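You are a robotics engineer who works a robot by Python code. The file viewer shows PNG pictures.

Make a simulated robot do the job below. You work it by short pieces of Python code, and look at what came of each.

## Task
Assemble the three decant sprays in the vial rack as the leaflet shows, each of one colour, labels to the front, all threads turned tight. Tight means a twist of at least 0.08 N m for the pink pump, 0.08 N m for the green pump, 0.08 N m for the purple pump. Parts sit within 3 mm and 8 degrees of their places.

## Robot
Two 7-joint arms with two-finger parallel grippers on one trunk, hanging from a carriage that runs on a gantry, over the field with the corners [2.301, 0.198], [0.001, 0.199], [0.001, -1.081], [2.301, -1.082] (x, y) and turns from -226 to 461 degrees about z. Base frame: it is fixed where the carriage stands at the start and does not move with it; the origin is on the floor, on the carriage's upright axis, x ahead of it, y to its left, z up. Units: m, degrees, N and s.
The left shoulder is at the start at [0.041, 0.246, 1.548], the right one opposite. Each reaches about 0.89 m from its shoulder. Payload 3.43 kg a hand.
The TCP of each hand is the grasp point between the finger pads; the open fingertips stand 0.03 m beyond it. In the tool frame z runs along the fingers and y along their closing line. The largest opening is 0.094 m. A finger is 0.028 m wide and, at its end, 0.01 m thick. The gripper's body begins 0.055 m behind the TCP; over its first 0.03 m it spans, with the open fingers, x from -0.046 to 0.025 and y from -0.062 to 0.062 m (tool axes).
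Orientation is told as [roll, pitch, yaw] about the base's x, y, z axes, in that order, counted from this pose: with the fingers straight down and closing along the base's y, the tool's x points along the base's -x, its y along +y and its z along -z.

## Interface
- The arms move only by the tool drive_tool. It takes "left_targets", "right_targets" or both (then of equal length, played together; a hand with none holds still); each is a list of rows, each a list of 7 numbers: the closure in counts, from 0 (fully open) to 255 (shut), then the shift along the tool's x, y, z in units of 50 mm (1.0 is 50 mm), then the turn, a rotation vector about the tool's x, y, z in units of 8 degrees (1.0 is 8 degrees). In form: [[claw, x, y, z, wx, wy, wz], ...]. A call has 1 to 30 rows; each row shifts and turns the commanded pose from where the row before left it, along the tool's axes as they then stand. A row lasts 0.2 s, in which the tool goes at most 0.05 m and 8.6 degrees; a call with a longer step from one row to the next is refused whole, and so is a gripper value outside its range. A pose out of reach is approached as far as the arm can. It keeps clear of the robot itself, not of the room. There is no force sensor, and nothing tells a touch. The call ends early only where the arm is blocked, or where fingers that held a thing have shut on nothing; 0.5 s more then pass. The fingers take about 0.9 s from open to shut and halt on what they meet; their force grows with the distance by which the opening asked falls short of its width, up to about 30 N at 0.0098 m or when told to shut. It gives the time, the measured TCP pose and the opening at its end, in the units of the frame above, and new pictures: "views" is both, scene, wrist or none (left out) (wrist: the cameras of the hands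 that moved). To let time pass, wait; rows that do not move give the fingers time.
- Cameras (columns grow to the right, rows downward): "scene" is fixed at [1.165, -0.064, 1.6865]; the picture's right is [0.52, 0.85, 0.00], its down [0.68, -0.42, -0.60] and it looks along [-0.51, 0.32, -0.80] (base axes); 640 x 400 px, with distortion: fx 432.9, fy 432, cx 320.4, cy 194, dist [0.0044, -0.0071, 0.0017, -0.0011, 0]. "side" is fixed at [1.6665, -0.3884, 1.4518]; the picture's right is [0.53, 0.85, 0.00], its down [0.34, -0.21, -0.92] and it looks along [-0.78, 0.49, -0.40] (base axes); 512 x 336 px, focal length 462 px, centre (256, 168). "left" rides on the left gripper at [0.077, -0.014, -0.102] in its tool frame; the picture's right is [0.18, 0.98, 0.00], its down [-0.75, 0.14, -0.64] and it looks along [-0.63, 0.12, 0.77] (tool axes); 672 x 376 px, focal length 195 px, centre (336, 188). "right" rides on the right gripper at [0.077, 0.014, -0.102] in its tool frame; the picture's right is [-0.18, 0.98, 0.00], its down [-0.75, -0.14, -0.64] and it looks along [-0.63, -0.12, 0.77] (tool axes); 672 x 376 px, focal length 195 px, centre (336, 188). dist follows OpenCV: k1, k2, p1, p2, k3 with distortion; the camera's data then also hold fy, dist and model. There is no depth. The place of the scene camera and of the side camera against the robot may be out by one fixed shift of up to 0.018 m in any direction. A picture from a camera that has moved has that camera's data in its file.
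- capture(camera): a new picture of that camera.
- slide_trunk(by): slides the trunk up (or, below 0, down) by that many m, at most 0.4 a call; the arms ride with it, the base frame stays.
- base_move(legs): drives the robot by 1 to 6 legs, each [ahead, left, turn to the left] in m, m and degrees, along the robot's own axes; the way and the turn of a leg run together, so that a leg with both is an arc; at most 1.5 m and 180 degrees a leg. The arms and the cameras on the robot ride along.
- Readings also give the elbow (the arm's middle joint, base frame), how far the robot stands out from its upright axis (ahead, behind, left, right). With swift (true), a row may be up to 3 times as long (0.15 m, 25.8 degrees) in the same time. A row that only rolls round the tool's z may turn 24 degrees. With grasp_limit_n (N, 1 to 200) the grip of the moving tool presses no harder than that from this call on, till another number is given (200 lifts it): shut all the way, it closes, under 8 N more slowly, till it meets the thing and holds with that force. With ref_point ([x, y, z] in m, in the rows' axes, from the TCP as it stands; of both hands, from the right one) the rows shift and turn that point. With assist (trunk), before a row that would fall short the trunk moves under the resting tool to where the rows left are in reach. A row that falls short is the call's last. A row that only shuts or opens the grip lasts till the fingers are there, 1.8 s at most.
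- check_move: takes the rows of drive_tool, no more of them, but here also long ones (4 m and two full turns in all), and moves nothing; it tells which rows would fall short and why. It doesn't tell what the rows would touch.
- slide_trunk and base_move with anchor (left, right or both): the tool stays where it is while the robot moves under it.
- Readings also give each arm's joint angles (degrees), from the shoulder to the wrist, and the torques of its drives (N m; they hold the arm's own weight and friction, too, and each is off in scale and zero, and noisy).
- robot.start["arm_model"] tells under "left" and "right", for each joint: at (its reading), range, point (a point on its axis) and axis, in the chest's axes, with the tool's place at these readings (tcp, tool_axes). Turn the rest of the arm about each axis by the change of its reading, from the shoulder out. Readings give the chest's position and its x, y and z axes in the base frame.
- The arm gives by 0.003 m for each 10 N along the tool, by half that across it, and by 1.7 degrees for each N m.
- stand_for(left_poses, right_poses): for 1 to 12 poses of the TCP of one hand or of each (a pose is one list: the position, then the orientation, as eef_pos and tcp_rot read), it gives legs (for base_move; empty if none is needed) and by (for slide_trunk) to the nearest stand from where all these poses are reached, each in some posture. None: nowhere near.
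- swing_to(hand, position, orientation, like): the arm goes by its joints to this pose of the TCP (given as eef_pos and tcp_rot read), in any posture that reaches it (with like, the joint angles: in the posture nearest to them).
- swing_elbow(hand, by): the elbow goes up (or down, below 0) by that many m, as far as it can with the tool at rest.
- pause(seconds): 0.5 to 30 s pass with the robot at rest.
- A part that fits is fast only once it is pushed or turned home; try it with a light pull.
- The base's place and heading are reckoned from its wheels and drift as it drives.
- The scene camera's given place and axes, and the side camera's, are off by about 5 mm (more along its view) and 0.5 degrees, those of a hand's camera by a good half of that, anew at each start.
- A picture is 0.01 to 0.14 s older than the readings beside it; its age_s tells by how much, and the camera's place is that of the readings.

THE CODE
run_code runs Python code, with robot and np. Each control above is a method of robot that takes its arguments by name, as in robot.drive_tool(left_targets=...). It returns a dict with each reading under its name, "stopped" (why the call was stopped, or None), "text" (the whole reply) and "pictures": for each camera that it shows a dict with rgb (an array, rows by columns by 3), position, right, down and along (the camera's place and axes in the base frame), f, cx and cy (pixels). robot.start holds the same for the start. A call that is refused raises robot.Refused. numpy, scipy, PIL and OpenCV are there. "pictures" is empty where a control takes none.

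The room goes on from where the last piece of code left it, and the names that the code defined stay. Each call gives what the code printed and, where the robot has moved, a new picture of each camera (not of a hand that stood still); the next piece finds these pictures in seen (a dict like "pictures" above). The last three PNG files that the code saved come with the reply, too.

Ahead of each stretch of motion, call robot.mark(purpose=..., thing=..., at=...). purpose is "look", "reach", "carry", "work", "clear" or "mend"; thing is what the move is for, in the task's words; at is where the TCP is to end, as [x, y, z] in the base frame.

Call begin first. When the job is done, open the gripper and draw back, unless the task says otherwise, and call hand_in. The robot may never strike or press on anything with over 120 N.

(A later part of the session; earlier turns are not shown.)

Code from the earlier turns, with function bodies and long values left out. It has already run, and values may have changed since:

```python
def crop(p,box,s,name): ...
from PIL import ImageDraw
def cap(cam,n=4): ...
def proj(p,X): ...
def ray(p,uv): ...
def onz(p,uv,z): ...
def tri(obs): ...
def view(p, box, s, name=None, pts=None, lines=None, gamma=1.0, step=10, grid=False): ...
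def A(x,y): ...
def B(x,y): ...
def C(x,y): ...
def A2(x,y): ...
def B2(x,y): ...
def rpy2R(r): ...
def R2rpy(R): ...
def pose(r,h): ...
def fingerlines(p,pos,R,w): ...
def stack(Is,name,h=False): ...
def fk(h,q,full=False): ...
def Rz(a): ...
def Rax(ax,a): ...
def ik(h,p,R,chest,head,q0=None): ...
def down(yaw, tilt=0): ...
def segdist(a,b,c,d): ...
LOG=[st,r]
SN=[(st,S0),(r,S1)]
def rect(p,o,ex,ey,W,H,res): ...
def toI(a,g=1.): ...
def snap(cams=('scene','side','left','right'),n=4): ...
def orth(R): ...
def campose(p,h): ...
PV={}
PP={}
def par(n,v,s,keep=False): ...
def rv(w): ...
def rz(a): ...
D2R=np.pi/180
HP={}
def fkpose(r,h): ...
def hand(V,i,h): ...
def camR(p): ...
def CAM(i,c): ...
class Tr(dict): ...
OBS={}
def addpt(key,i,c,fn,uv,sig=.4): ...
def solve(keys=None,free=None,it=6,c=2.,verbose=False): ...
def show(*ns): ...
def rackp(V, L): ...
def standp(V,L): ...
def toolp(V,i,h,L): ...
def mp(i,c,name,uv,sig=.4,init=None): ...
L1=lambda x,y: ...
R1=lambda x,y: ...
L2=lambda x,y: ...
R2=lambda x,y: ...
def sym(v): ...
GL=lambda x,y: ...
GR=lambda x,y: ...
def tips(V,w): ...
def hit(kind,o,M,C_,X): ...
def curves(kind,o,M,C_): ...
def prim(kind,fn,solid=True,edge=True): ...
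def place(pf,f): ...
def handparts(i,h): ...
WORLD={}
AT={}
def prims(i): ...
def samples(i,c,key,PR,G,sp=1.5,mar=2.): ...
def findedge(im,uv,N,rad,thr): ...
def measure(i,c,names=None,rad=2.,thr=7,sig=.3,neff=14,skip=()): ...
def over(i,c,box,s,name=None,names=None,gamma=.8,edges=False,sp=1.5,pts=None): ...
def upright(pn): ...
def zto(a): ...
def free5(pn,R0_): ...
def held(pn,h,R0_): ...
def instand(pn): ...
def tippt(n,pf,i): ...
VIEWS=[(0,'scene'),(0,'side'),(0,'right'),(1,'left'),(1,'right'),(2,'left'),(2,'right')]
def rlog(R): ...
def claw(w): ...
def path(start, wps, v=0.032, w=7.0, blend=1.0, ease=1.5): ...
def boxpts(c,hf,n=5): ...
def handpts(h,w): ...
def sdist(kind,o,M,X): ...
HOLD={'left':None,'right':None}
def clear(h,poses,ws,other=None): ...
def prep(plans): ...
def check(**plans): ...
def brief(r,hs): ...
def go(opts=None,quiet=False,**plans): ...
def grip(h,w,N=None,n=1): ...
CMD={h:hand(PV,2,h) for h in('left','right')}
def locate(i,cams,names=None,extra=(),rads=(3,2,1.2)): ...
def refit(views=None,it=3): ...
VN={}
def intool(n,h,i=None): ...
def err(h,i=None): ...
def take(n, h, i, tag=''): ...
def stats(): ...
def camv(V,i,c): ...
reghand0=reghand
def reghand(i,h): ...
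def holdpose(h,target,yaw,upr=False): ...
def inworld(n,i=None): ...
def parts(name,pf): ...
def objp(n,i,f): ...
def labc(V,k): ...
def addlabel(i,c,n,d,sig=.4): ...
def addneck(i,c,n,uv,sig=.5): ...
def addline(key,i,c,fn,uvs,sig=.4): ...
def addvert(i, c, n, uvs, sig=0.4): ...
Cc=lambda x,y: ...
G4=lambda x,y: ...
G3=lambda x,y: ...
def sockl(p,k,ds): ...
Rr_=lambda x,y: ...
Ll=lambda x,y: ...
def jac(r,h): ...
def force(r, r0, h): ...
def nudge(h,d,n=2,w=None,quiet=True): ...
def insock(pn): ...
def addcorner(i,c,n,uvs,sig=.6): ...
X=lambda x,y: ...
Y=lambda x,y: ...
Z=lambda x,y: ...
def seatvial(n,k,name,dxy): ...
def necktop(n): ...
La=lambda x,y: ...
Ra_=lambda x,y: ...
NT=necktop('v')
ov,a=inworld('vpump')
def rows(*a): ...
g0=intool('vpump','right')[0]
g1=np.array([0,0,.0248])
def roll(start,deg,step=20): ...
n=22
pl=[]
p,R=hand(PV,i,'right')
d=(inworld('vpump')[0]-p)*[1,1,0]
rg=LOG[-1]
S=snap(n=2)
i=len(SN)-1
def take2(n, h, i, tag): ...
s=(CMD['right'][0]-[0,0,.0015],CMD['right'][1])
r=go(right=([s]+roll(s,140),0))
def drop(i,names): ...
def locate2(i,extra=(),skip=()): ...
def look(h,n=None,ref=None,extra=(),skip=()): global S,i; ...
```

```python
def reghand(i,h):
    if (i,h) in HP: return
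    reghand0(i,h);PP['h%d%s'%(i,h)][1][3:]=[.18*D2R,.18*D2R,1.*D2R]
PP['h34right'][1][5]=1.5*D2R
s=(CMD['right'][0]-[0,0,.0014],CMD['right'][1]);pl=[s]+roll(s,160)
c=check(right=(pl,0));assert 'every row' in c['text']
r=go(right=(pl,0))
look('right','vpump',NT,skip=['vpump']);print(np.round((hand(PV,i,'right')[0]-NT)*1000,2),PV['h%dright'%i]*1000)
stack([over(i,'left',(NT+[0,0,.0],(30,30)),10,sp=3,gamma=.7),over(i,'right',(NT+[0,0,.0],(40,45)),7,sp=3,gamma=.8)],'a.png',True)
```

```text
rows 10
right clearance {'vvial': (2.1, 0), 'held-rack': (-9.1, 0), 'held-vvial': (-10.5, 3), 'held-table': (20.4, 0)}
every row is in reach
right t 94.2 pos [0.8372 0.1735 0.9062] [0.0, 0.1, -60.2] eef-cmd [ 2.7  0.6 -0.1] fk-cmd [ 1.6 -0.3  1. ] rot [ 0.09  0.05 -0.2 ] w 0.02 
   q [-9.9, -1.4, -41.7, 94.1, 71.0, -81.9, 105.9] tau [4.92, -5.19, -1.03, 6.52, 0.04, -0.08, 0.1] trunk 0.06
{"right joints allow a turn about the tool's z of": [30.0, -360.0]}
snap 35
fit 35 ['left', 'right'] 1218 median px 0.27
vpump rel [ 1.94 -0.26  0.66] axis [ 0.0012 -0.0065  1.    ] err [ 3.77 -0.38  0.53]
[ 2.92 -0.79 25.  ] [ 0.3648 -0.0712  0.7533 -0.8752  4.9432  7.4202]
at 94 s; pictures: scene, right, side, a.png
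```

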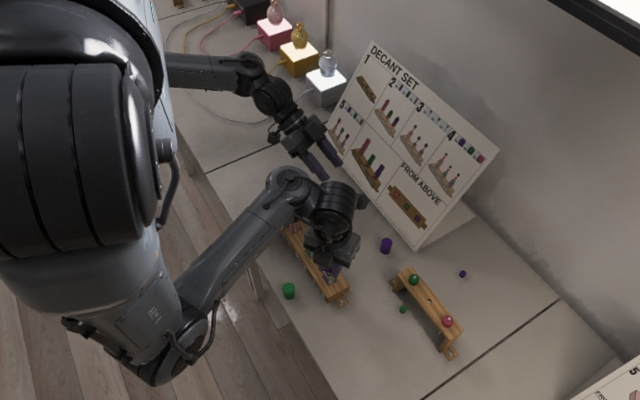

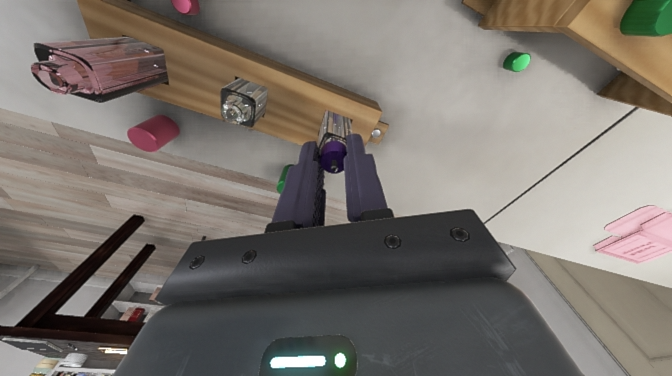

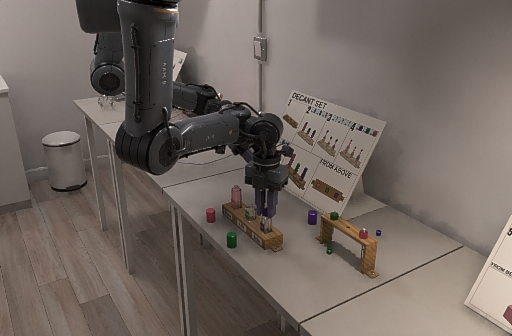

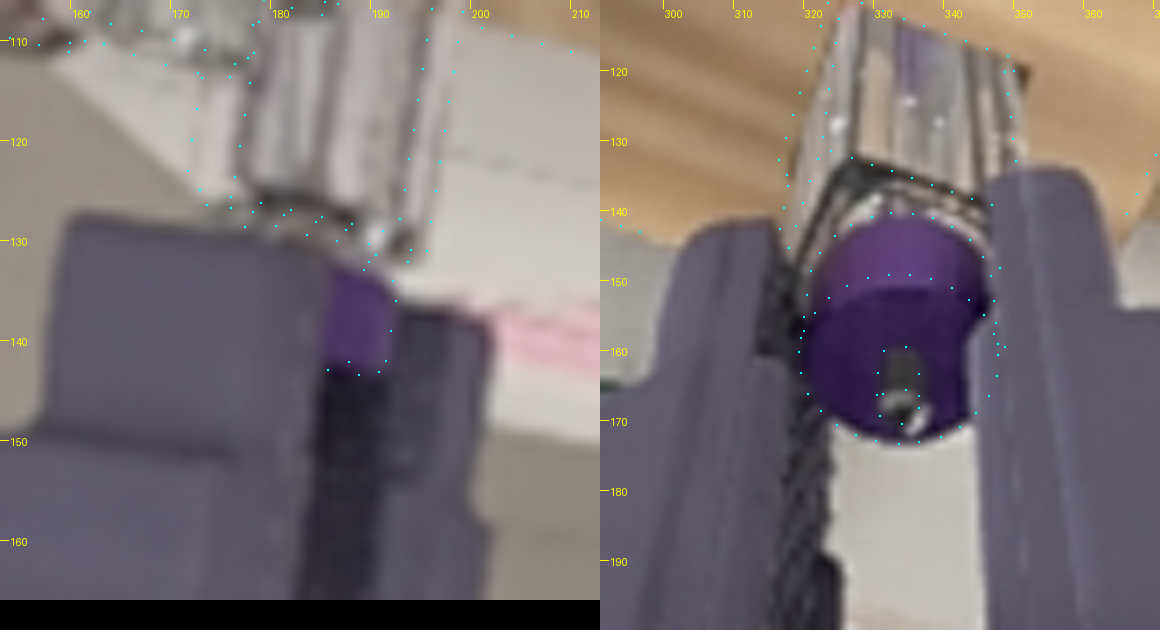

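```python
old=S;look('right','vpump',NT,skip=['vpump']);locate2(i,skip=['vpump']);locate2(i,skip=['vpump'])
print(np.abs(old['right']['rgb']-S['right']['rgb']).mean(),old['right']['position'],S['right']['position'],S['right']['age_s'])
print(np.round((hand(PV,i,'right')[0]-NT)*1000,2),PV['h%dright'%i]*1000)
over(i,'right',(20,0,672,220),2.4,'a.png',sp=3)
```

```text
snap 36
fit 36 ['left', 'right'] 1239 median px 0.25
vpump rel [ 1.44 -0.35  0.32] axis [ 0.0004 -0.0066  1.    ] err [ 3.25 -0.47  0.19]
fit 36 ['left', 'right'] 1436 median px 0.22
fit 36 ['left', 'right'] 1462 median px 0.2
13.104216 [0.8122 0.2448 1.0082] [0.8122 0.2448 1.0082] 0.122
[ 0.73 -0.88 24.45] [-1.8234 -0.1632  0.2023  1.6067  1.4696 15.7779]
at 94 s; pictures: a.png
```

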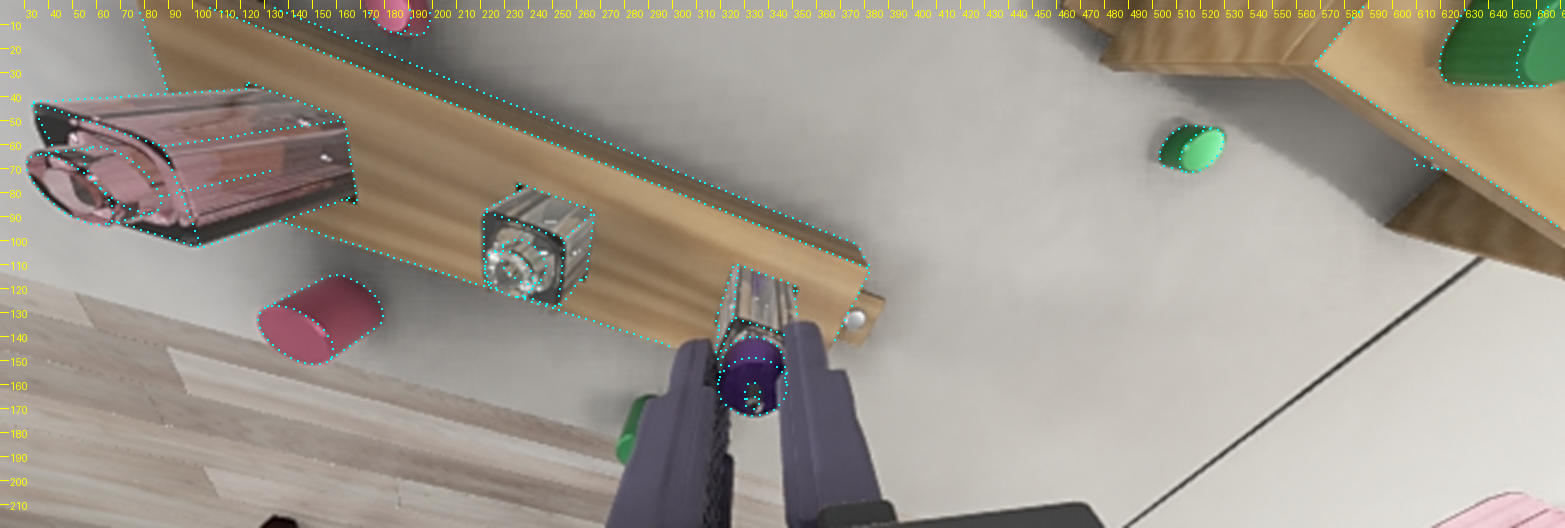

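```python
def locate2(i,extra=(),skip=()):
    sk=[k for k in WORLD if k[1:]=='vial']+list(skip);names=[k for k in WORLD if k not in sk];drop(i,sk)
    locate(i,['left','right'],names=names,extra=extra,rads=(4,3,3,2,1.5,1.2))
    for c in('left','right'):VN[(i,c)]=names
def forget(j):
    for k in [k for k in OBS if k[0]==j]: OBS.pop(k)
    for c in('left','right'):
        if (j,c) in VIEWS: VIEWS.remove((j,c))
for j in(34,35,36): forget(j)
grip('right',.029)
s=(CMD['right'][0]+[0,.0004,.0013],CMD['right'][1]);pl=[s]+roll(s,-290,24)
go(right=(pl,.029),quiet=True)
rg=grip('right',0,N=15)
look('right',skip=['vpump']);print(np.round((hand(PV,i,'right')[0]-NT)*1000,2))
I0=view(S['right'],(300,110,370,190),7,gamma=.7)
s=(CMD['right'][0]-[0,0,.0013],CMD['right'][1]);pl=[s]+roll(s,150);r=go(right=(pl+pl[-1:],0))
look('right',skip=['vpump']);print(np.round((hand(PV,i,'right')[0]-NT)*1000,2),PV['h%dright'%i]*1000)
stack([I0,over(i,'right',(300,110,370,190),7,sp=3,gamma=.7,names=['rack','vvial'])],'a.png',True)
```

```text
right t 94.9 pos [0.8372 0.1727 0.9059] [0.0, 0.2, -60.1] eef-cmd [ 2.7 -0.2 -0.4] fk-cmd [2.8 0.8 0.7] rot [ 0.17  0.1  -0.1 ] w 0.0292 
   q [-9.7, -1.4, -41.6, 93.9, 71.0, -82.0, 105.8] tau [4.54, -5.29, -0.63, 6.79, -0.03, 0.04, 0.01] trunk 0.06
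{"right joints allow a turn about the tool's z of": [30.0, -360.0]}
right t 99.5 pos [0.8354 0.1732 0.9063] [-0.1, 0.2, -130.2] eef-cmd [ 0.9 -0.1 -1.3] fk-cmd [ 0.9 -0.6 -0.9] rot [ 0.22 -0.05 -0.2 ] w 0.0193 
   q [-2.1, 9.6, -31.7, 94.3, -68.7, -82.6, -53.5] tau [7.84, -2.02, 1.79, 7.45, 0.09, 0.03, 0.05] trunk 0.06
{"right joints allow a turn about the tool's z of": [320.0, -200.0]}
snap 37
fit 37 ['left', 'right'] 927 median px 0.18
err [ 1.45 -0.4  -1.35]
[ 0.6  -0.41 24.42]
right t 101.9 pos [0.8352 0.1734 0.9057] [-0.2, -0.1, 80.0] eef-cmd [ 0.7  0.1 -0.6] fk-cmd [ 1.5  0.4 -0.1] rot [ 0.06 -0.21 -0.  ] w 0.0193 
   q [-11.7, 8.9, -36.9, 100.7, 3.6, -86.1, 29.8] tau [3.51, -2.69, 0.35, 7.95, -0.01, -0.2, 0.05] trunk 0.06
{"right joints allow a turn about the tool's z of": [170.0, -350.0]}
snap 38
fit 38 ['left', 'right'] 1174 median px 0.19
err [ 0.4  0.  -0.2]
[-0.44 -0.01 24.27] [ 0.4926  0.6946  1.109  -2.2117 -4.325  17.4811]
at 102 s; pictures: scene, right, side, a.png
```

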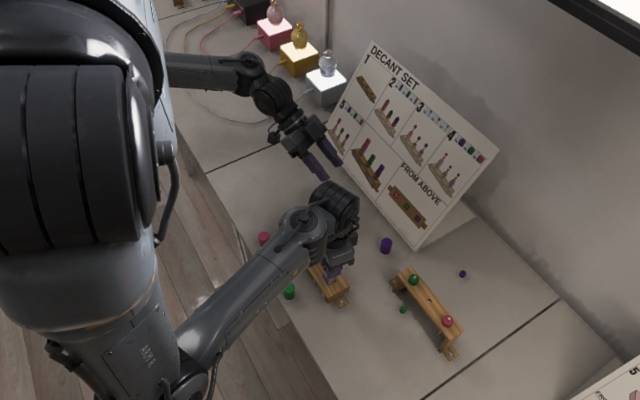

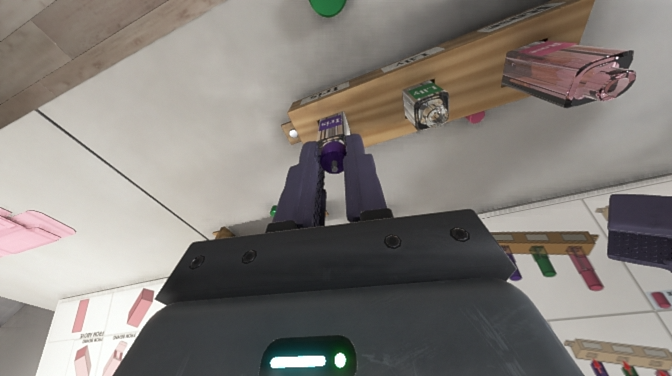

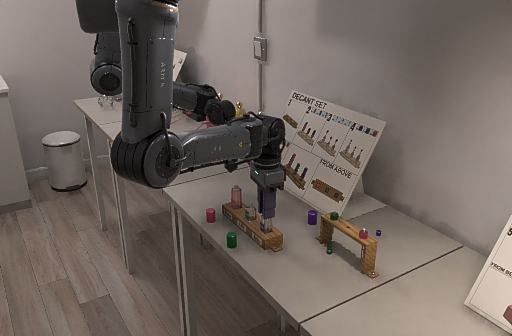

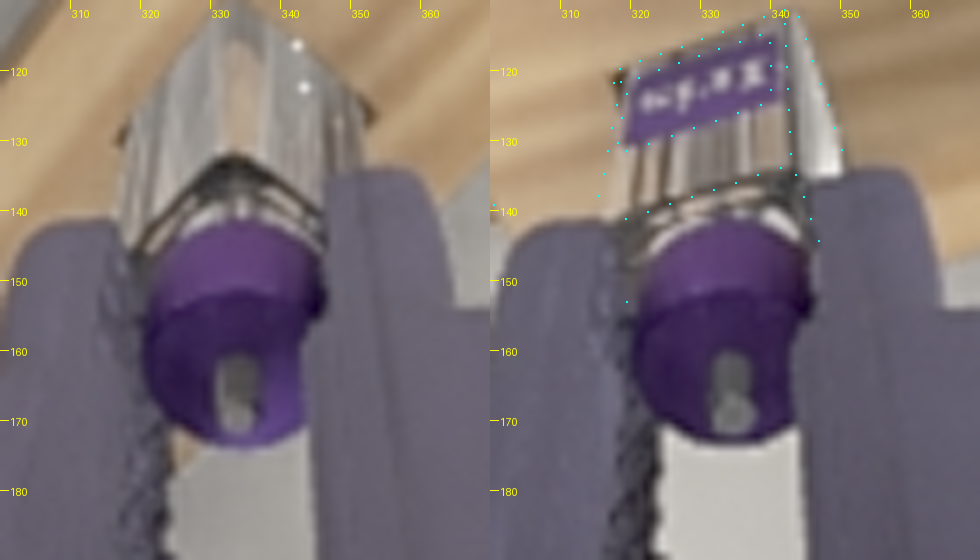

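```python
def sideview(j,c,center,W=.06,H=.06,res=.00017,g=.7,ref=None):
    p=dict(CAM(j if ref is None else ref,c));p['rgb']=SN[j][1][c]['rgb'];d=center-p['position'];ex=np.cross(d,[0,0,1]);ex/=np.linalg.norm(ex)
    I=toI(rect(p,center-ex*W/2+[0,0,H/2],ex,(0,0,-1),W,H,res),g);D=ImageDraw.Draw(I)
    for z in np.arange(-int(H*500/5)*5,H*500,5):
        y=(H/2-z/1000)/res
        for x in np.arange(-int(W*500/5)*5,W*500,5): u=(W/2+x/1000)/res;D.rectangle([u-1,y-1,u,y],fill=(255,255,0) if x==0 or z==0 else(0,255,255))
        D.text((2,y-5),'%d'%z,fill=(255,255,0))
    D.text((30,2),'%d %s'%(j,c),fill=(255,255,255));return I
js=[31,32,33,34,36,37,38]
Is=[sideview(j,'left',NT,ref=31) for j in js]
stack([stack(Is[:4],None,True),stack(Is[4:]+[sideview(31,'right',NT)],None,True)],'a.png')
print([ (r['right_joint torques'][6]) for r in LOG[-40:]])
print(np.mean([r['right_joint torques'][6] for r in LOG[:-10]]),np.std([r['right_joint torques'][6] for r in LOG[:-10]]))
```

```text
[-0.05, 0.03, -0.07, -0.01, -0.03, 0.05, -0.02, 0.06, 0.0, 0.01, 0.02, 0.01, 0.0, 0.03, 0.04, 0.03, 0.06, 0.04, 0.0, 0.09, -0.01, 0.03, 0.06, 0.02, -0.03, 0.03, 0.01, -0.02, -0.03, 0.09, 0.02, 0.16, 0.06, -0.03, 0.06, 0.1, 0.01, 0.02, 0.05, 0.05]
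0.01829787234042553 0.04122172268361645
at 102 s; pictures: a.png
```

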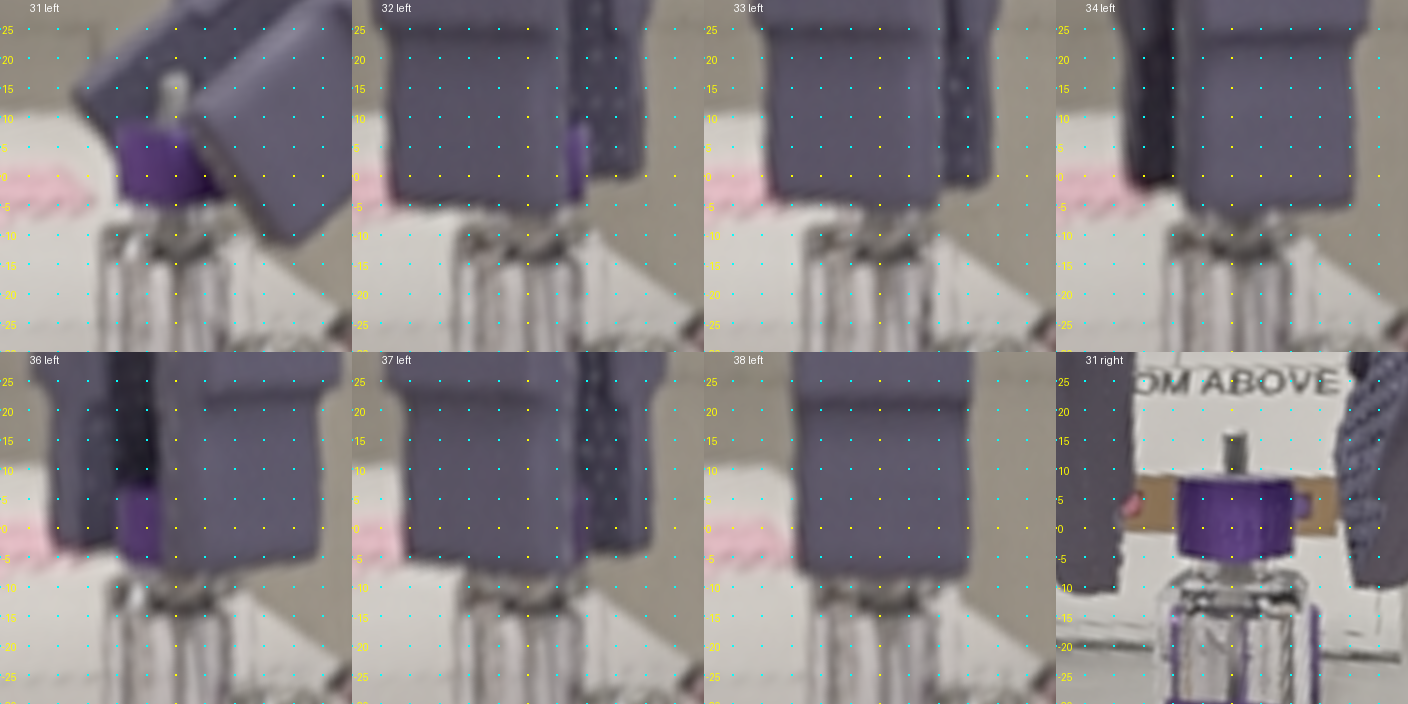

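```python
forget(38)
s=(CMD['right'][0]-[0.0004,0,.0007],CMD['right'][1]);pl=[s]+roll(s,95);r=go(right=(pl,0))
look('right',skip=['vpump']);print(np.round((hand(PV,i,'right')[0]-NT)*1000,2),PV['h%dright'%i]*1000)
stack([sideview(31,'left',NT,ref=31,res=.00012),sideview(i,'left',NT,ref=31,res=.00012),over(i,'right',(300,110,370,190),6,sp=3,gamma=.7,names=['rack','vvial'])],'a.png',True)
```

```text
right t 103.7 pos [0.8344 0.172  0.9053] [0.0, 0.0, -15.3] eef-cmd [ 0.3 -1.3 -0.3] fk-cmd [ 0.7 -0.1  0.2] rot [ 0.   0.  -0.3] w 0.0193 
   q [-10.2, 4.3, -43.4, 97.1, 50.4, -84.9, 83.8] tau [4.55, -4.81, 0.12, 7.57, -0.02, -0.23, -0.01] trunk 0.06
{"right joints allow a turn about the tool's z of": [70.0, -360.0]}
snap 39
fit 39 ['left', 'right'] 1279 median px 0.19
err [ 1.02  0.26 -0.84]
[-0.23  0.25 22.93] [ 0.1793  0.7715 -0.3708  0.1158  0.8739  3.8495]
at 104 s; pictures: scene, right, side, a.png
```

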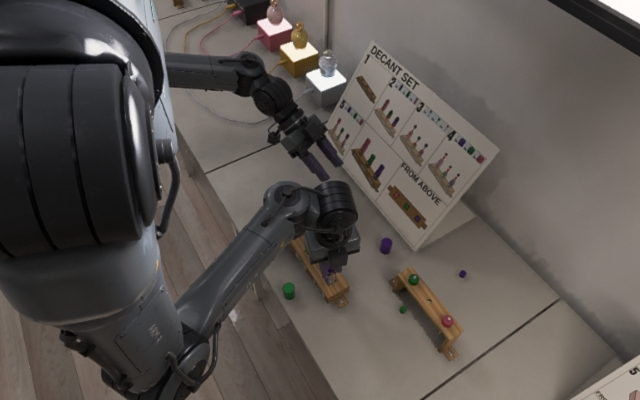

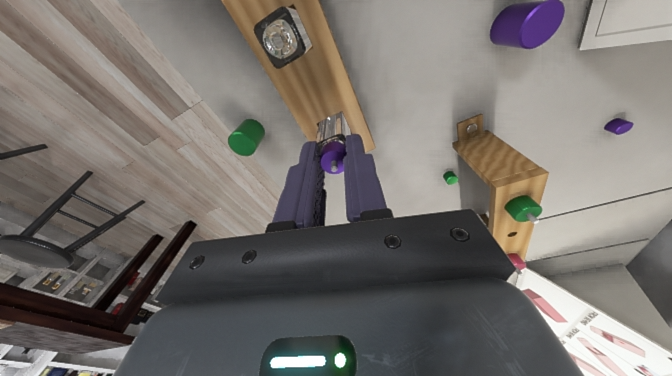

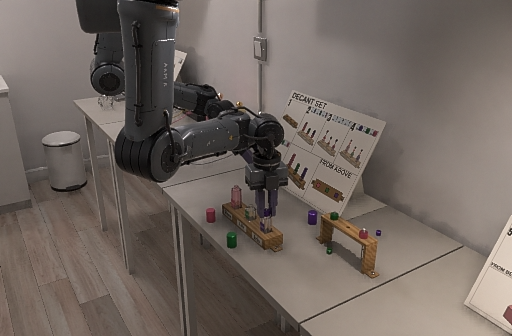

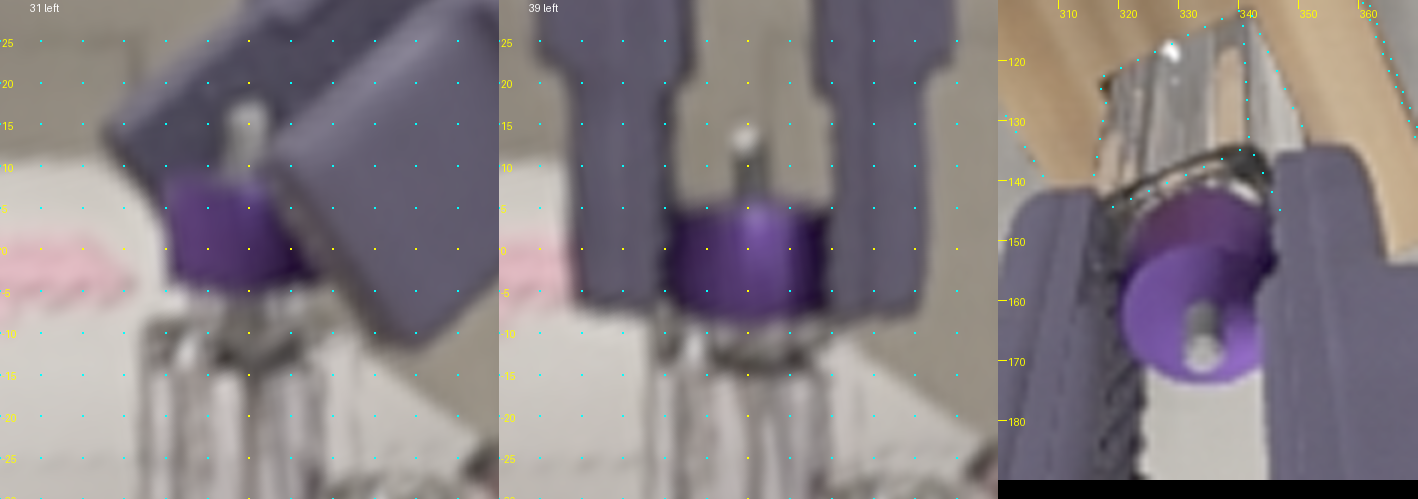

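```python
grip('right',.029)
s=(CMD['right'][0]+[0,0,.0015],CMD['right'][1]);pl=[s]+roll(s,-180,24)
go(right=(pl,.029),quiet=True)
rg=grip('right',0,N=18)
look('right',skip=['vpump']);print(np.round((hand(PV,i,'right')[0]-NT)*1000,2));ja=i
s=(CMD['right'][0]-[0,0,.001],CMD['right'][1]);r=go(right=([s]+roll(s,180),0))
look('right',skip=['vpump']);print(np.round((hand(PV,i,'right')[0]-NT)*1000,2),PV['h%dright'%i]*1000)
stack([sideview(j,'left',NT,ref=31,res=.00012) for j in(39,ja,i)],'a.png',True)
stack([over(j,'right',(300,105,370,190),6,sp=3,gamma=.7,names=['rack','vvial']) for j in(39,ja,i)],'b.png',True)
```

```text
right t 104.6 pos [0.8343 0.1721 0.9053] [0.0, -0.1, -15.0] eef-cmd [ 0.2 -1.2 -0.3] fk-cmd [ 0.6 -0.   0.2] rot [-0.03 -0.1   0.  ] w 0.0293 
   q [-10.2, 4.3, -43.4, 97.1, 50.3, -84.9, 83.7] tau [4.73, -4.63, 0.23, 7.28, 0.06, -0.01, -0.02] trunk 0.06
{"right joints allow a turn about the tool's z of": [70.0, -360.0]}
right t 108.2 pos [0.8367 0.1731 0.9052] [-0.1, -0.1, 165.2] eef-cmd [ 2.6 -0.2 -1.9] fk-cmd [1.  0.  0.8] rot [0.12 0.07 0.2 ] w 0.0194 
   q [-9.7, 8.6, -30.4, 99.4, -35.5, -85.7, -22.9] tau [4.81, -2.46, 0.39, 7.3, 0.06, -0.05, 0.05] trunk 0.06
{"right joints allow a turn about the tool's z of": [250.0, -270.0]}
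snap 40
fit 40 ['left', 'right'] 1375 median px 0.19
err [ 1.88 -0.47 -0.41]
[ 0.63 -0.48 24.86]
right t 110.8 pos [0.8356 0.1732 0.9047] [0.2, 0.1, -15.1] eef-cmd [ 1.5 -0.1 -1.4] fk-cmd [ 1.2 -0.2  0.4] rot [ 0.22  0.04 -0.1 ] w 0.0194 
   q [-10.2, 3.9, -43.4, 97.0, 52.7, -84.7, 81.2] tau [4.18, -4.53, 0.32, 7.44, 0.21, -0.1, 0.15] trunk 0.06
{"right joints allow a turn about the tool's z of": [70.0, -360.0]}
snap 41
fit 41 ['left', 'right'] 1286 median px 0.19
err [ 1.27  0.18 -0.52]
[ 0.02  0.18 23.75] [-0.7902  0.545   0.2963 -0.1973  1.0017 25.1779]
at 111 s; pictures: scene, side, a.png, b.png
```

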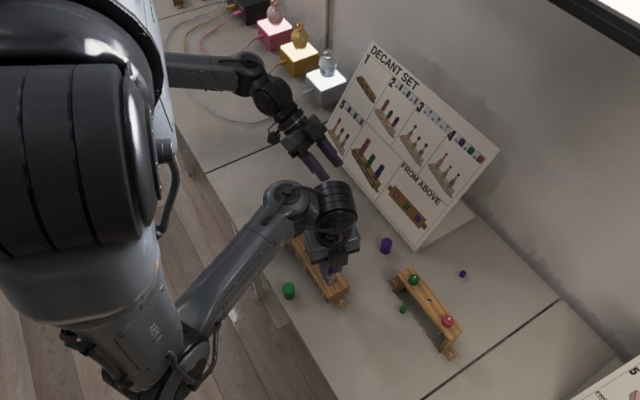

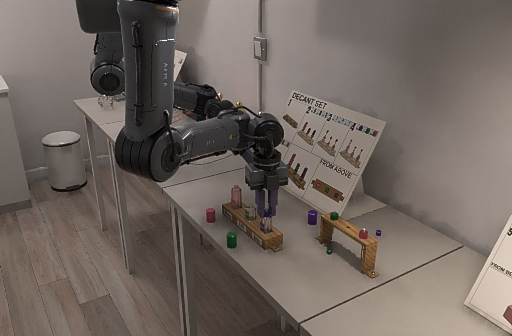

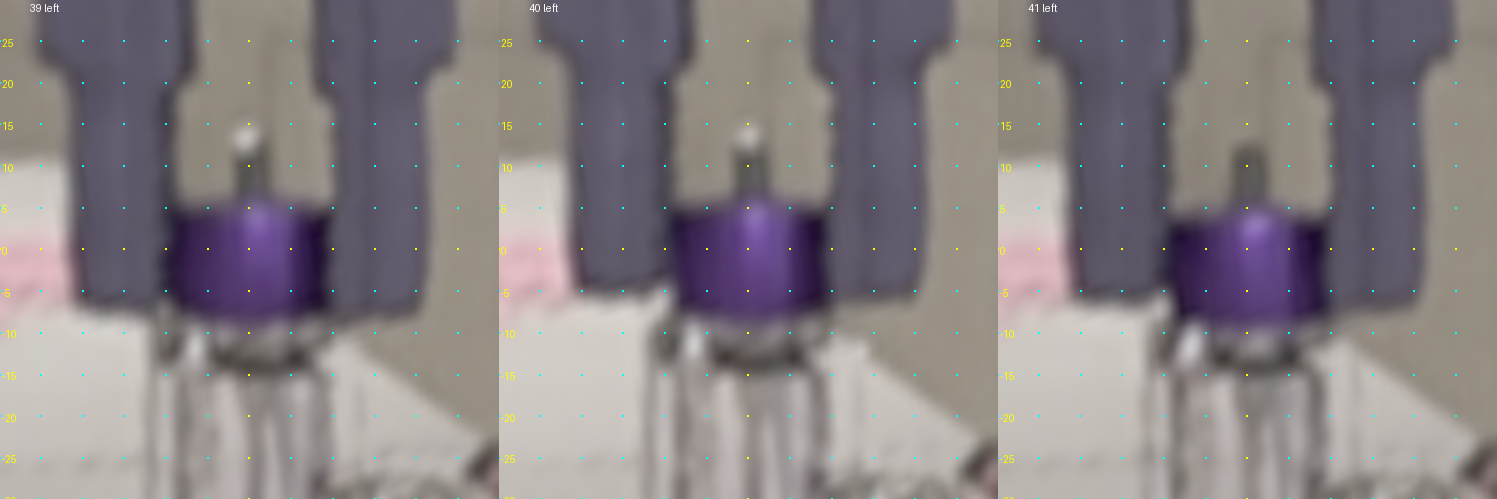

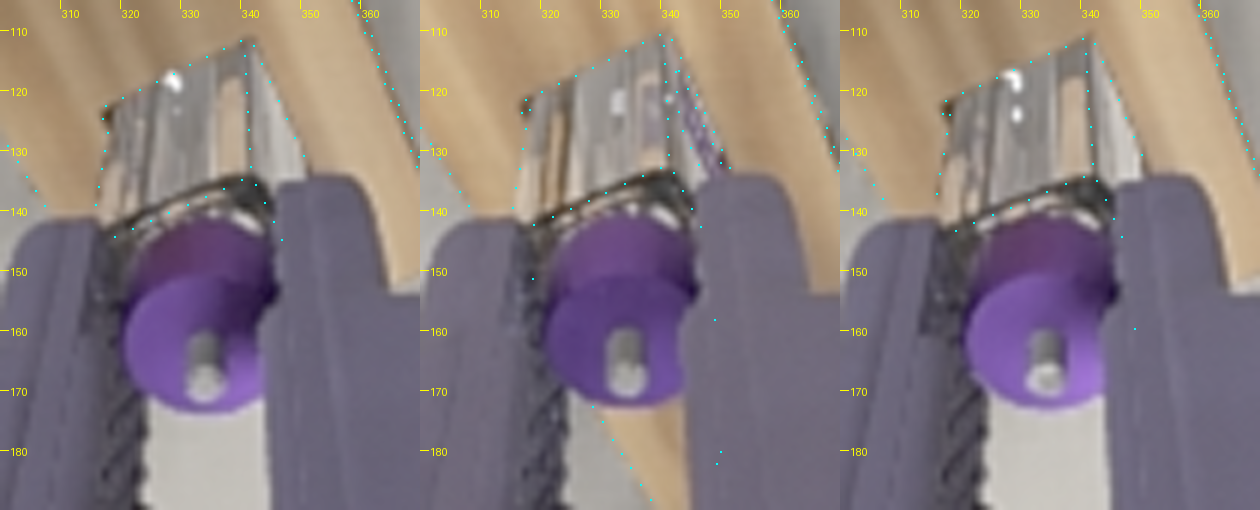

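```python
r=go(right=(roll(CMD['right'],20,7),0))
look('right',skip=['vpump']);print(np.round((hand(PV,i,'right')[0]-NT)*1000,2),PV['h%dright'%i]*1000)
stack([sideview(j,'left',NT,ref=31,res=.00012) for j in(41,i)]+[over(i,'right',(300,105,370,190),6,sp=3,gamma=.7,names=['rack','vvial'])],'a.png',True)
```

```text
right t 111.8 pos [0.8353 0.1735 0.9047] [0.2, 0.3, -34.8] eef-cmd [ 1.2  0.2 -1.4] fk-cmd [1.1 0.4 0.5] rot [0.34 0.13 0.2 ] w 0.0198 
   q [-9.8, 1.5, -43.2, 95.4, 62.3, -83.5, 90.8] tau [5.1, -4.36, -0.65, 6.74, 0.04, -0.3, 0.06] trunk 0.06
{"right joints allow a turn about the tool's z of": [50.0, -360.0]}
snap 42
fit 42 ['left', 'right'] 1337 median px 0.28
err [ 2.29 -0.47 -1.07]
[ 1.04 -0.48 23.2 ] [ 1.0214 -0.5887  0.2673  1.5419  7.5227 17.3984]
at 112 s; pictures: scene, right, side, a.png
```

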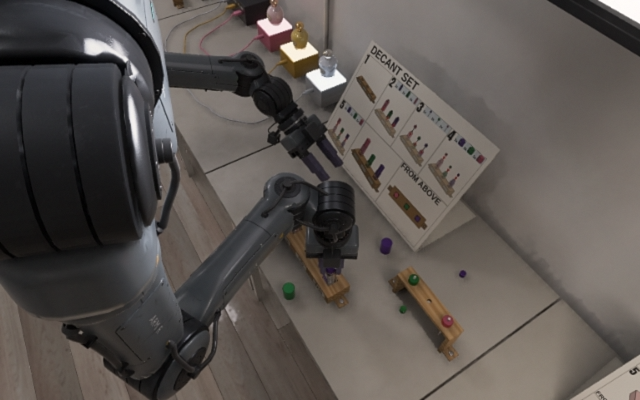

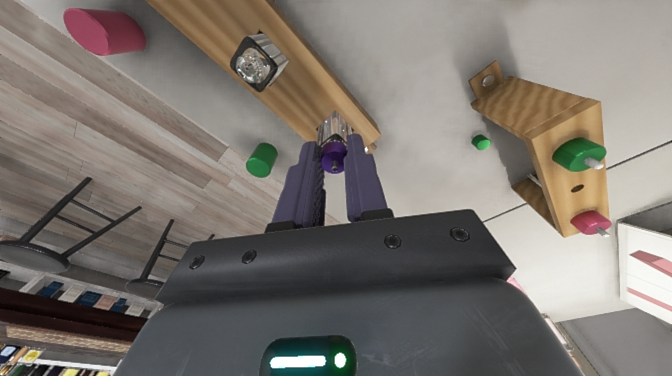

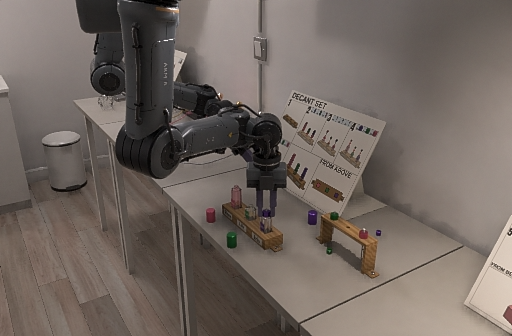

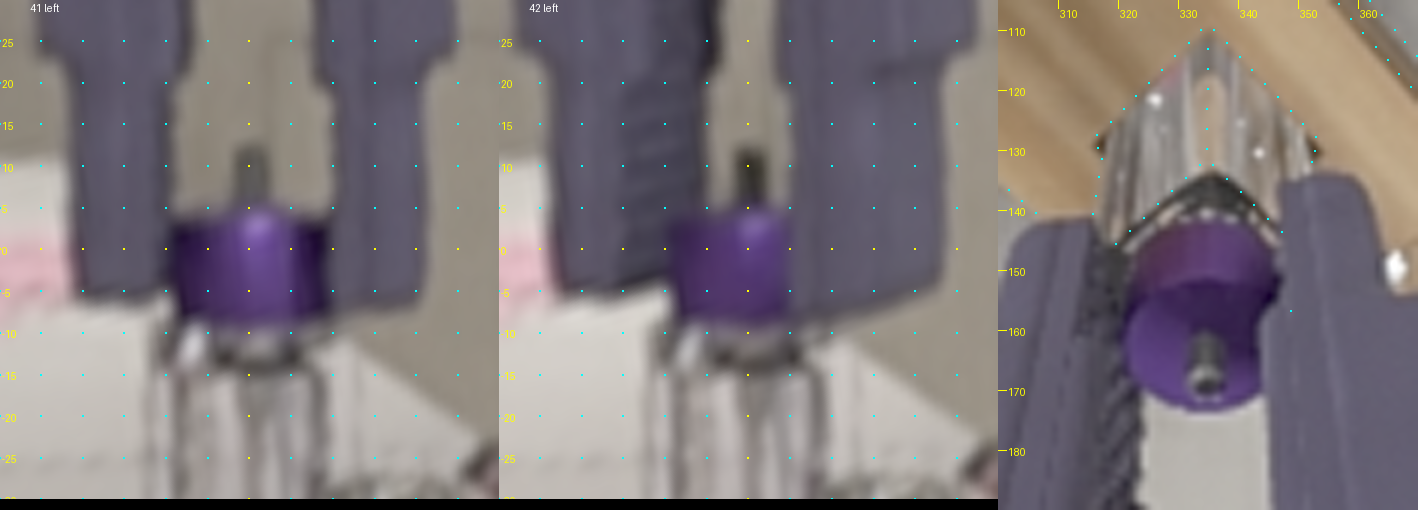

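```python
forget(42)
for k in range(2):
    p,R=CMD['right'];r=go(opts={'grasp_limit_n':24},right=(([(p,R)] if k==0 else [])+[(p,R@rz(12*D2R))],0))
look('right',skip=['vpump']);print(np.round((hand(PV,i,'right')[0]-NT)*1000,2),PV['h%dright'%i]*1000)
stack([sideview(j,'left',NT,ref=31,res=.00012) for j in(41,i)]+[over(i,'right',(300,105,370,190),6,sp=3,gamma=.7,names=['rack','vvial'])],'a.png',True)
```

```text
right t 113.0 pos [0.834  0.1739 0.9063] [-0.2, 0.3, -46.8] eef-cmd [-0.1  0.6  0.2] fk-cmd [0.9 0.2 0. ] rot [0.08 0.35 0.2 ] w 0.0192 
   q [-9.7, 0.1, -42.5, 94.5, 66.1, -83.1, 98.2] tau [4.77, -5.04, -0.69, 7.23, 0.21, -0.34, 0.14] trunk 0.06
{"right joints allow a turn about the tool's z of": [40.0, -360.0]}
right t 113.7 pos [0.8356 0.1736 0.9065] [0.2, 0.0, -58.8] eef-cmd [1.5 0.3 0.4] fk-cmd [ 1.5 -0.3  0.3] rot [ 0.1  -0.17  0.2 ] w 0.0197 
   q [-9.5, -1.7, -42.0, 93.4, 72.3, -81.7, 103.5] tau [4.47, -5.16, -0.86, 6.69, 0.23, -0.35, 0.25] trunk 0.06
{"right joints allow a turn about the tool's z of": [30.0, -360.0]}
snap 43
fit 43 ['left', 'right'] 1458 median px 0.2
err [ 0.87  0.02 -0.14]
[-0.38  0.01 24.13] [-0.7279  0.0591 -0.0766  5.4245  4.8081  4.7316]
at 114 s; pictures: scene, right, side, a.png
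```

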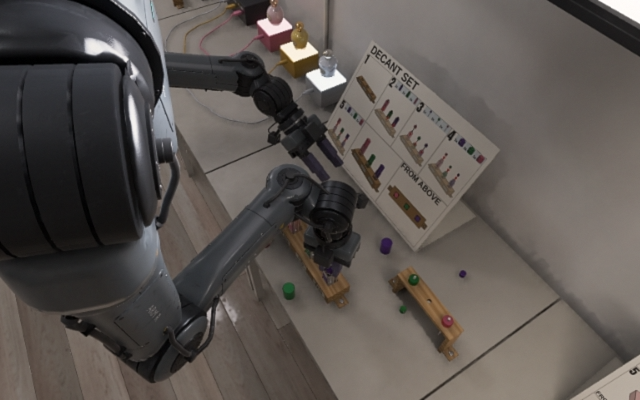

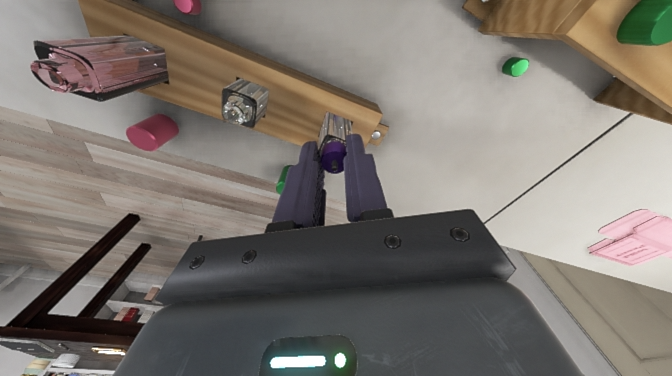

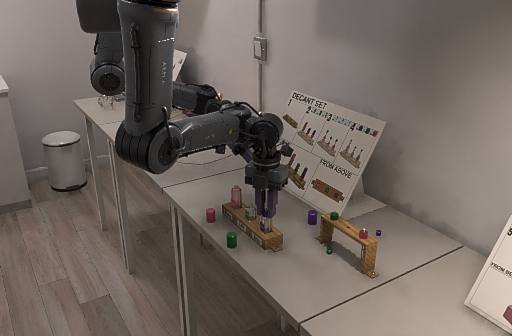

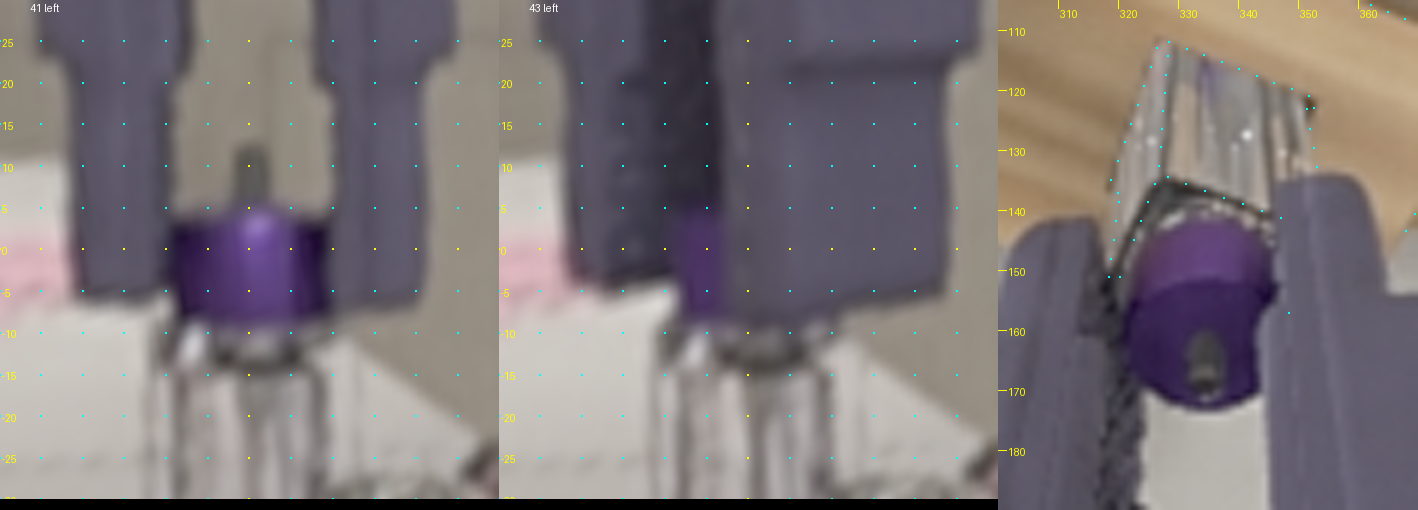

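```python
def topview(j,c,center,W=.05,res=.0001,g=.7,sq=.0112):
    p=CAM(j,c);I=toI(rect(p,center+[-W/2,W/2,0],(1,0,0),(0,-1,0),W,W,res),g);D=ImageDraw.Draw(I)
    for t in np.linspace(-1,1,15):
        for x,y in((t,1),(t,-1),(1,t),(-1,t)):
            u,v=(W/2+x*sq)/res,(W/2-y*sq)/res;D.rectangle([u-1,v-1,u,v],fill=(0,255,255))
    D.text((3,2),'%d %s'%(j,c),fill=(255,255,0));return I
sh=NT-[0,0,.0104]
stack([topview(j,'right',sh) for j in(32,41,43)],'a.png',True)
```

```text
at 114 s; pictures: a.png
```

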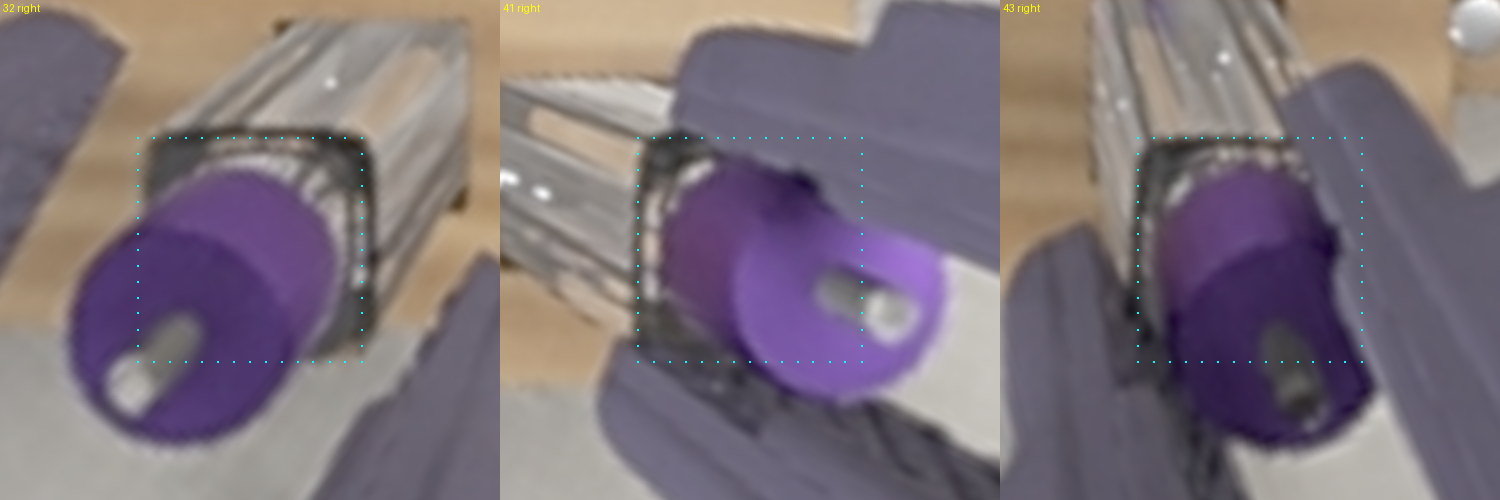

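```python
robot.mark(purpose='clear',thing='purple pump',at=(CMD['right'][0]+[0,0,.04]).tolist())
grip('right',.036);HOLD['right']=None
par('vpump2',np.r_[NT+[0,0,-.0026],0,0],[.001,.001,.0007,.01,.01]);WORLD['vpump']=free5('vpump2',np.eye(3))
SW={'swift':True}
def check(swift=False,**plans):
    pp,n=prep(plans);print('rows',n,end=' ')
    for h,(poses,ws) in pp.items():
        o2='left' if h=='right' else 'right';print(h,'clearance',clear(h,poses,ws,pp[o2][0] if o2 in pp else None))
    k=int(np.ceil(n/30));ix=sorted(set(range(n-1,-1,-k)))
    c=robot.check_move(**{h+'_targets':rows(CMD[h],[a[j] for j in ix],[b[j] for j in ix]) for h,(a,b) in pp.items()});print(c['text']);return 'every row is in reach' in c['text']
og=inworld('gpump')[0];pg=og+[-.001,0,.0255];p0=CMD['right'][0]
pl=path(CMD['right'],[(p0+[0,0,.04],down(-25),.015),((p0+pg)/2+[0,0,.045],down(75)),(pg+[0,0,.04],down(170)),(pg+[0,0,.022],down(180),.012)],w=18)
assert check(right=(pl,.036))
robot.mark(purpose='reach',thing='green pump',at=pg.tolist())
go(opts=SW,right=(pl,.036))
look('right',extra=['gpump1','vpump2']);print(intool('gpump','right'),inworld('vpump')[0]-NT)
stack([sideview(i,'left',NT,res=.00012),over(i,'right',(290,105,380,190),6,sp=3,gamma=.7)],'a.png',True)
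```

```text
right t 114.5 pos [0.8354 0.1731 0.9064] [0.4, 0.1, -59.2] eef-cmd [ 1.3 -0.2  0.3] fk-cmd [ 0.4 -0.5  0.4] rot [ 0.29 -0.29 -0.2 ] w 0.0353 
   q [-9.6, -1.9, -41.9, 93.4, 72.4, -81.6, 103.7] tau [5.88, -5.4, -0.32, 6.87, 0.0, -0.13, -0.03] trunk 0.06
{"right joints allow a turn about the tool's z of": [30.0, -360.0]}
rows 18 right clearance {'vpump': (7.1, 0), 'vvial': (8.5, 0), 'gpump': (13.8, 17), 'stand': (23.8, 17)}
every row is in reach
right t 118.4 pos [0.9453 0.2987 0.9329] [0.0, 0.1, -179.7] eef-cmd [-0.2  0.8 -1. ] fk-cmd [ 0.9  0.3 -0.1] rot [ 0.  -0.1  0.3] w 0.0353 
   q [4.2, -0.9, -7.9, 86.1, -38.3, -90.4, -58.5] tau [12.29, -1.62, 0.48, 7.33, -0.06, -0.05, -0.01] trunk 0.06
{"right joints allow a turn about the tool's z of": [250.0, -160.0]}
snap 44
fit 44 ['left', 'right'] 1200 median px 0.19
err [ 1.01 -0.37 -0.65]
(array([-0.0002, -0.0004,  0.0468]), array([-0.0009,  0.0004, -1.    ])) [ 0.0007 -0.0001 -0.0017]
at 118 s; pictures: scene, right, side, a.png
```

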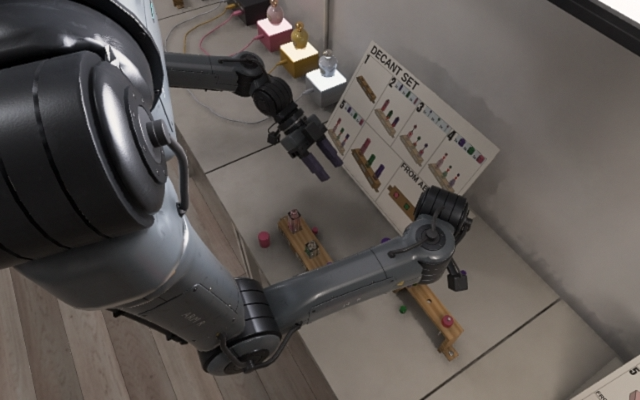

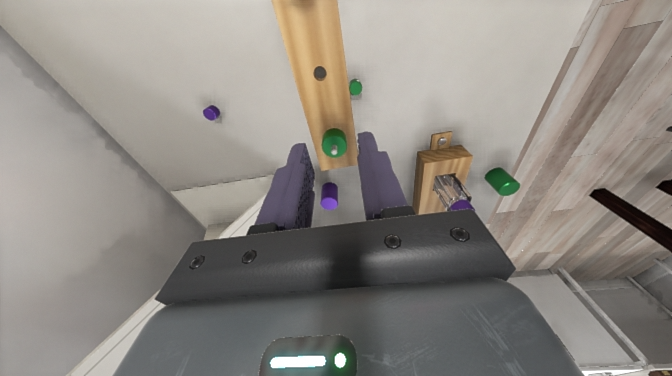

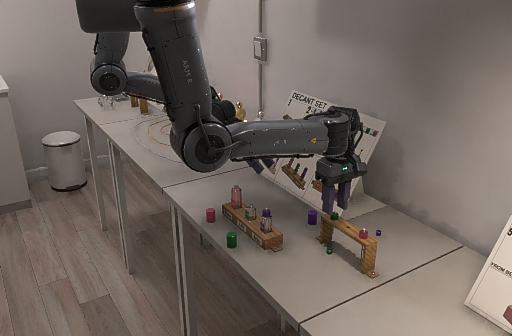

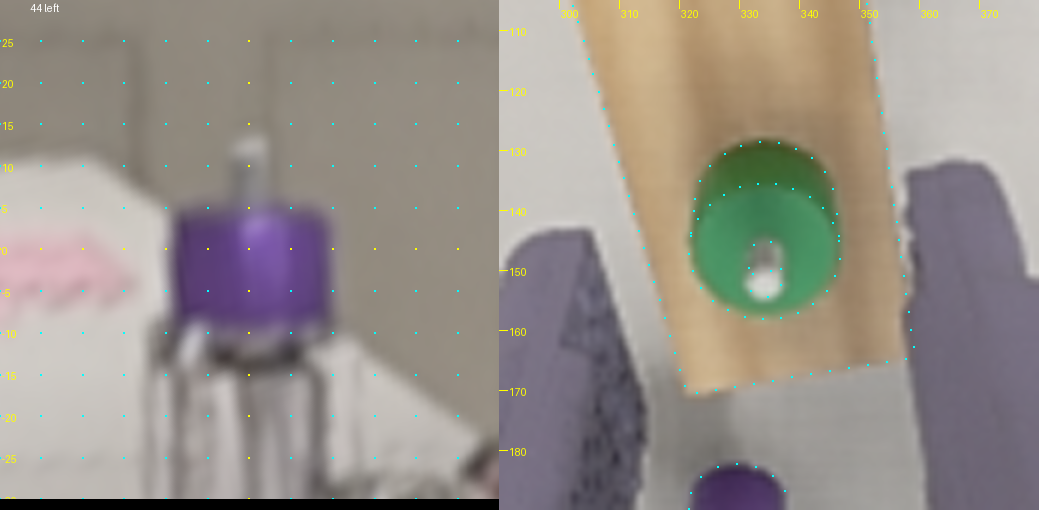

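```python
def descend(h,n,dz,w,v=.011):
    p,R=hand(PV,len(SN)-1,h);d=inworld(n)[0]+[0,0,dz]-p
    pl=path(CMD[h],[(CMD[h][0]+d,CMD[h][1],v)],blend=.7);print(clear(h,pl[-1:],[w]));return go(quiet=True,**{h:(pl,w)})
descend('right','gpump',.0255,.036)
grip('right',0,N=15)
S=snap(n=2);i=len(SN)-1;take2('gpump','right',i,'a')
NTs={k:necktop(k) for k in'pgv'};NTs['v']=NT;NT=NTs['g'];print(NTs)
pa,Ra=holdpose('right',NT+[-.001,0,.049+.007],310,True);p0=CMD['right'][0]
pl=path(CMD['right'],[(p0+[0,0,.04],down(180),.014),(p0+[0,0,.07],down(190),.02),(np.r_[pa[:2]+[.02,.025],p0[2]+.07],down(295)),(pa+[0,0,.012],Ra,.02),(pa,Ra,.01)],w=16)
end=(pa-[0,0,.054],Ra)
print(check(right=(pl+[end]+roll(end,370,60),0)))
```

```text
{'stand': (2.5, 0), 'gpump': (7.8, 0)}
right t 120.9 pos [0.9469 0.2987 0.912 ] [-0.1, 0.1, -179.8] eef-cmd [ 1.7  0.4 -0.6] fk-cmd [ 0.8 -0.   0. ] rot [ 0.1 -0.1  0.2] w 0.0194 
   q [5.1, 1.3, -10.8, 82.3, -36.8, -86.2, -57.3] tau [11.77, -1.14, 0.92, 7.63, 0.02, 0.01, 0.04] trunk 0.06
{"right joints allow a turn about the tool's z of": [200.0, -230.0]}
snap 45
fit 45 ['left', 'right'] 1052 median px 0.19
fit 45 ['left', 'right'] 1116 median px 0.2
before [ 0.3  0.  25.2] gpump_ina [ 0.3 -0.  25.2  1.6 -2.6] +- [0.2 0.1 0.2 8.2 4.8]
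{'p': array([0.6853, 0.1734, 0.895 ]), 'g': array([0.7611, 0.1734, 0.8689]), 'v': array([0.8353, 0.1733, 0.8818])}
rows 26 right clearance {'stand': (5.8, 0), 'held-stand': (-2.7, 2), 'held-gvial': (-11.0, 23), 'gvial': (2.4, 18), 'held-rack': (-8.4, 17), 'held-table': (21.1, 17)}
every row is in reach
True
at 121 s; pictures: scene, right, side
```

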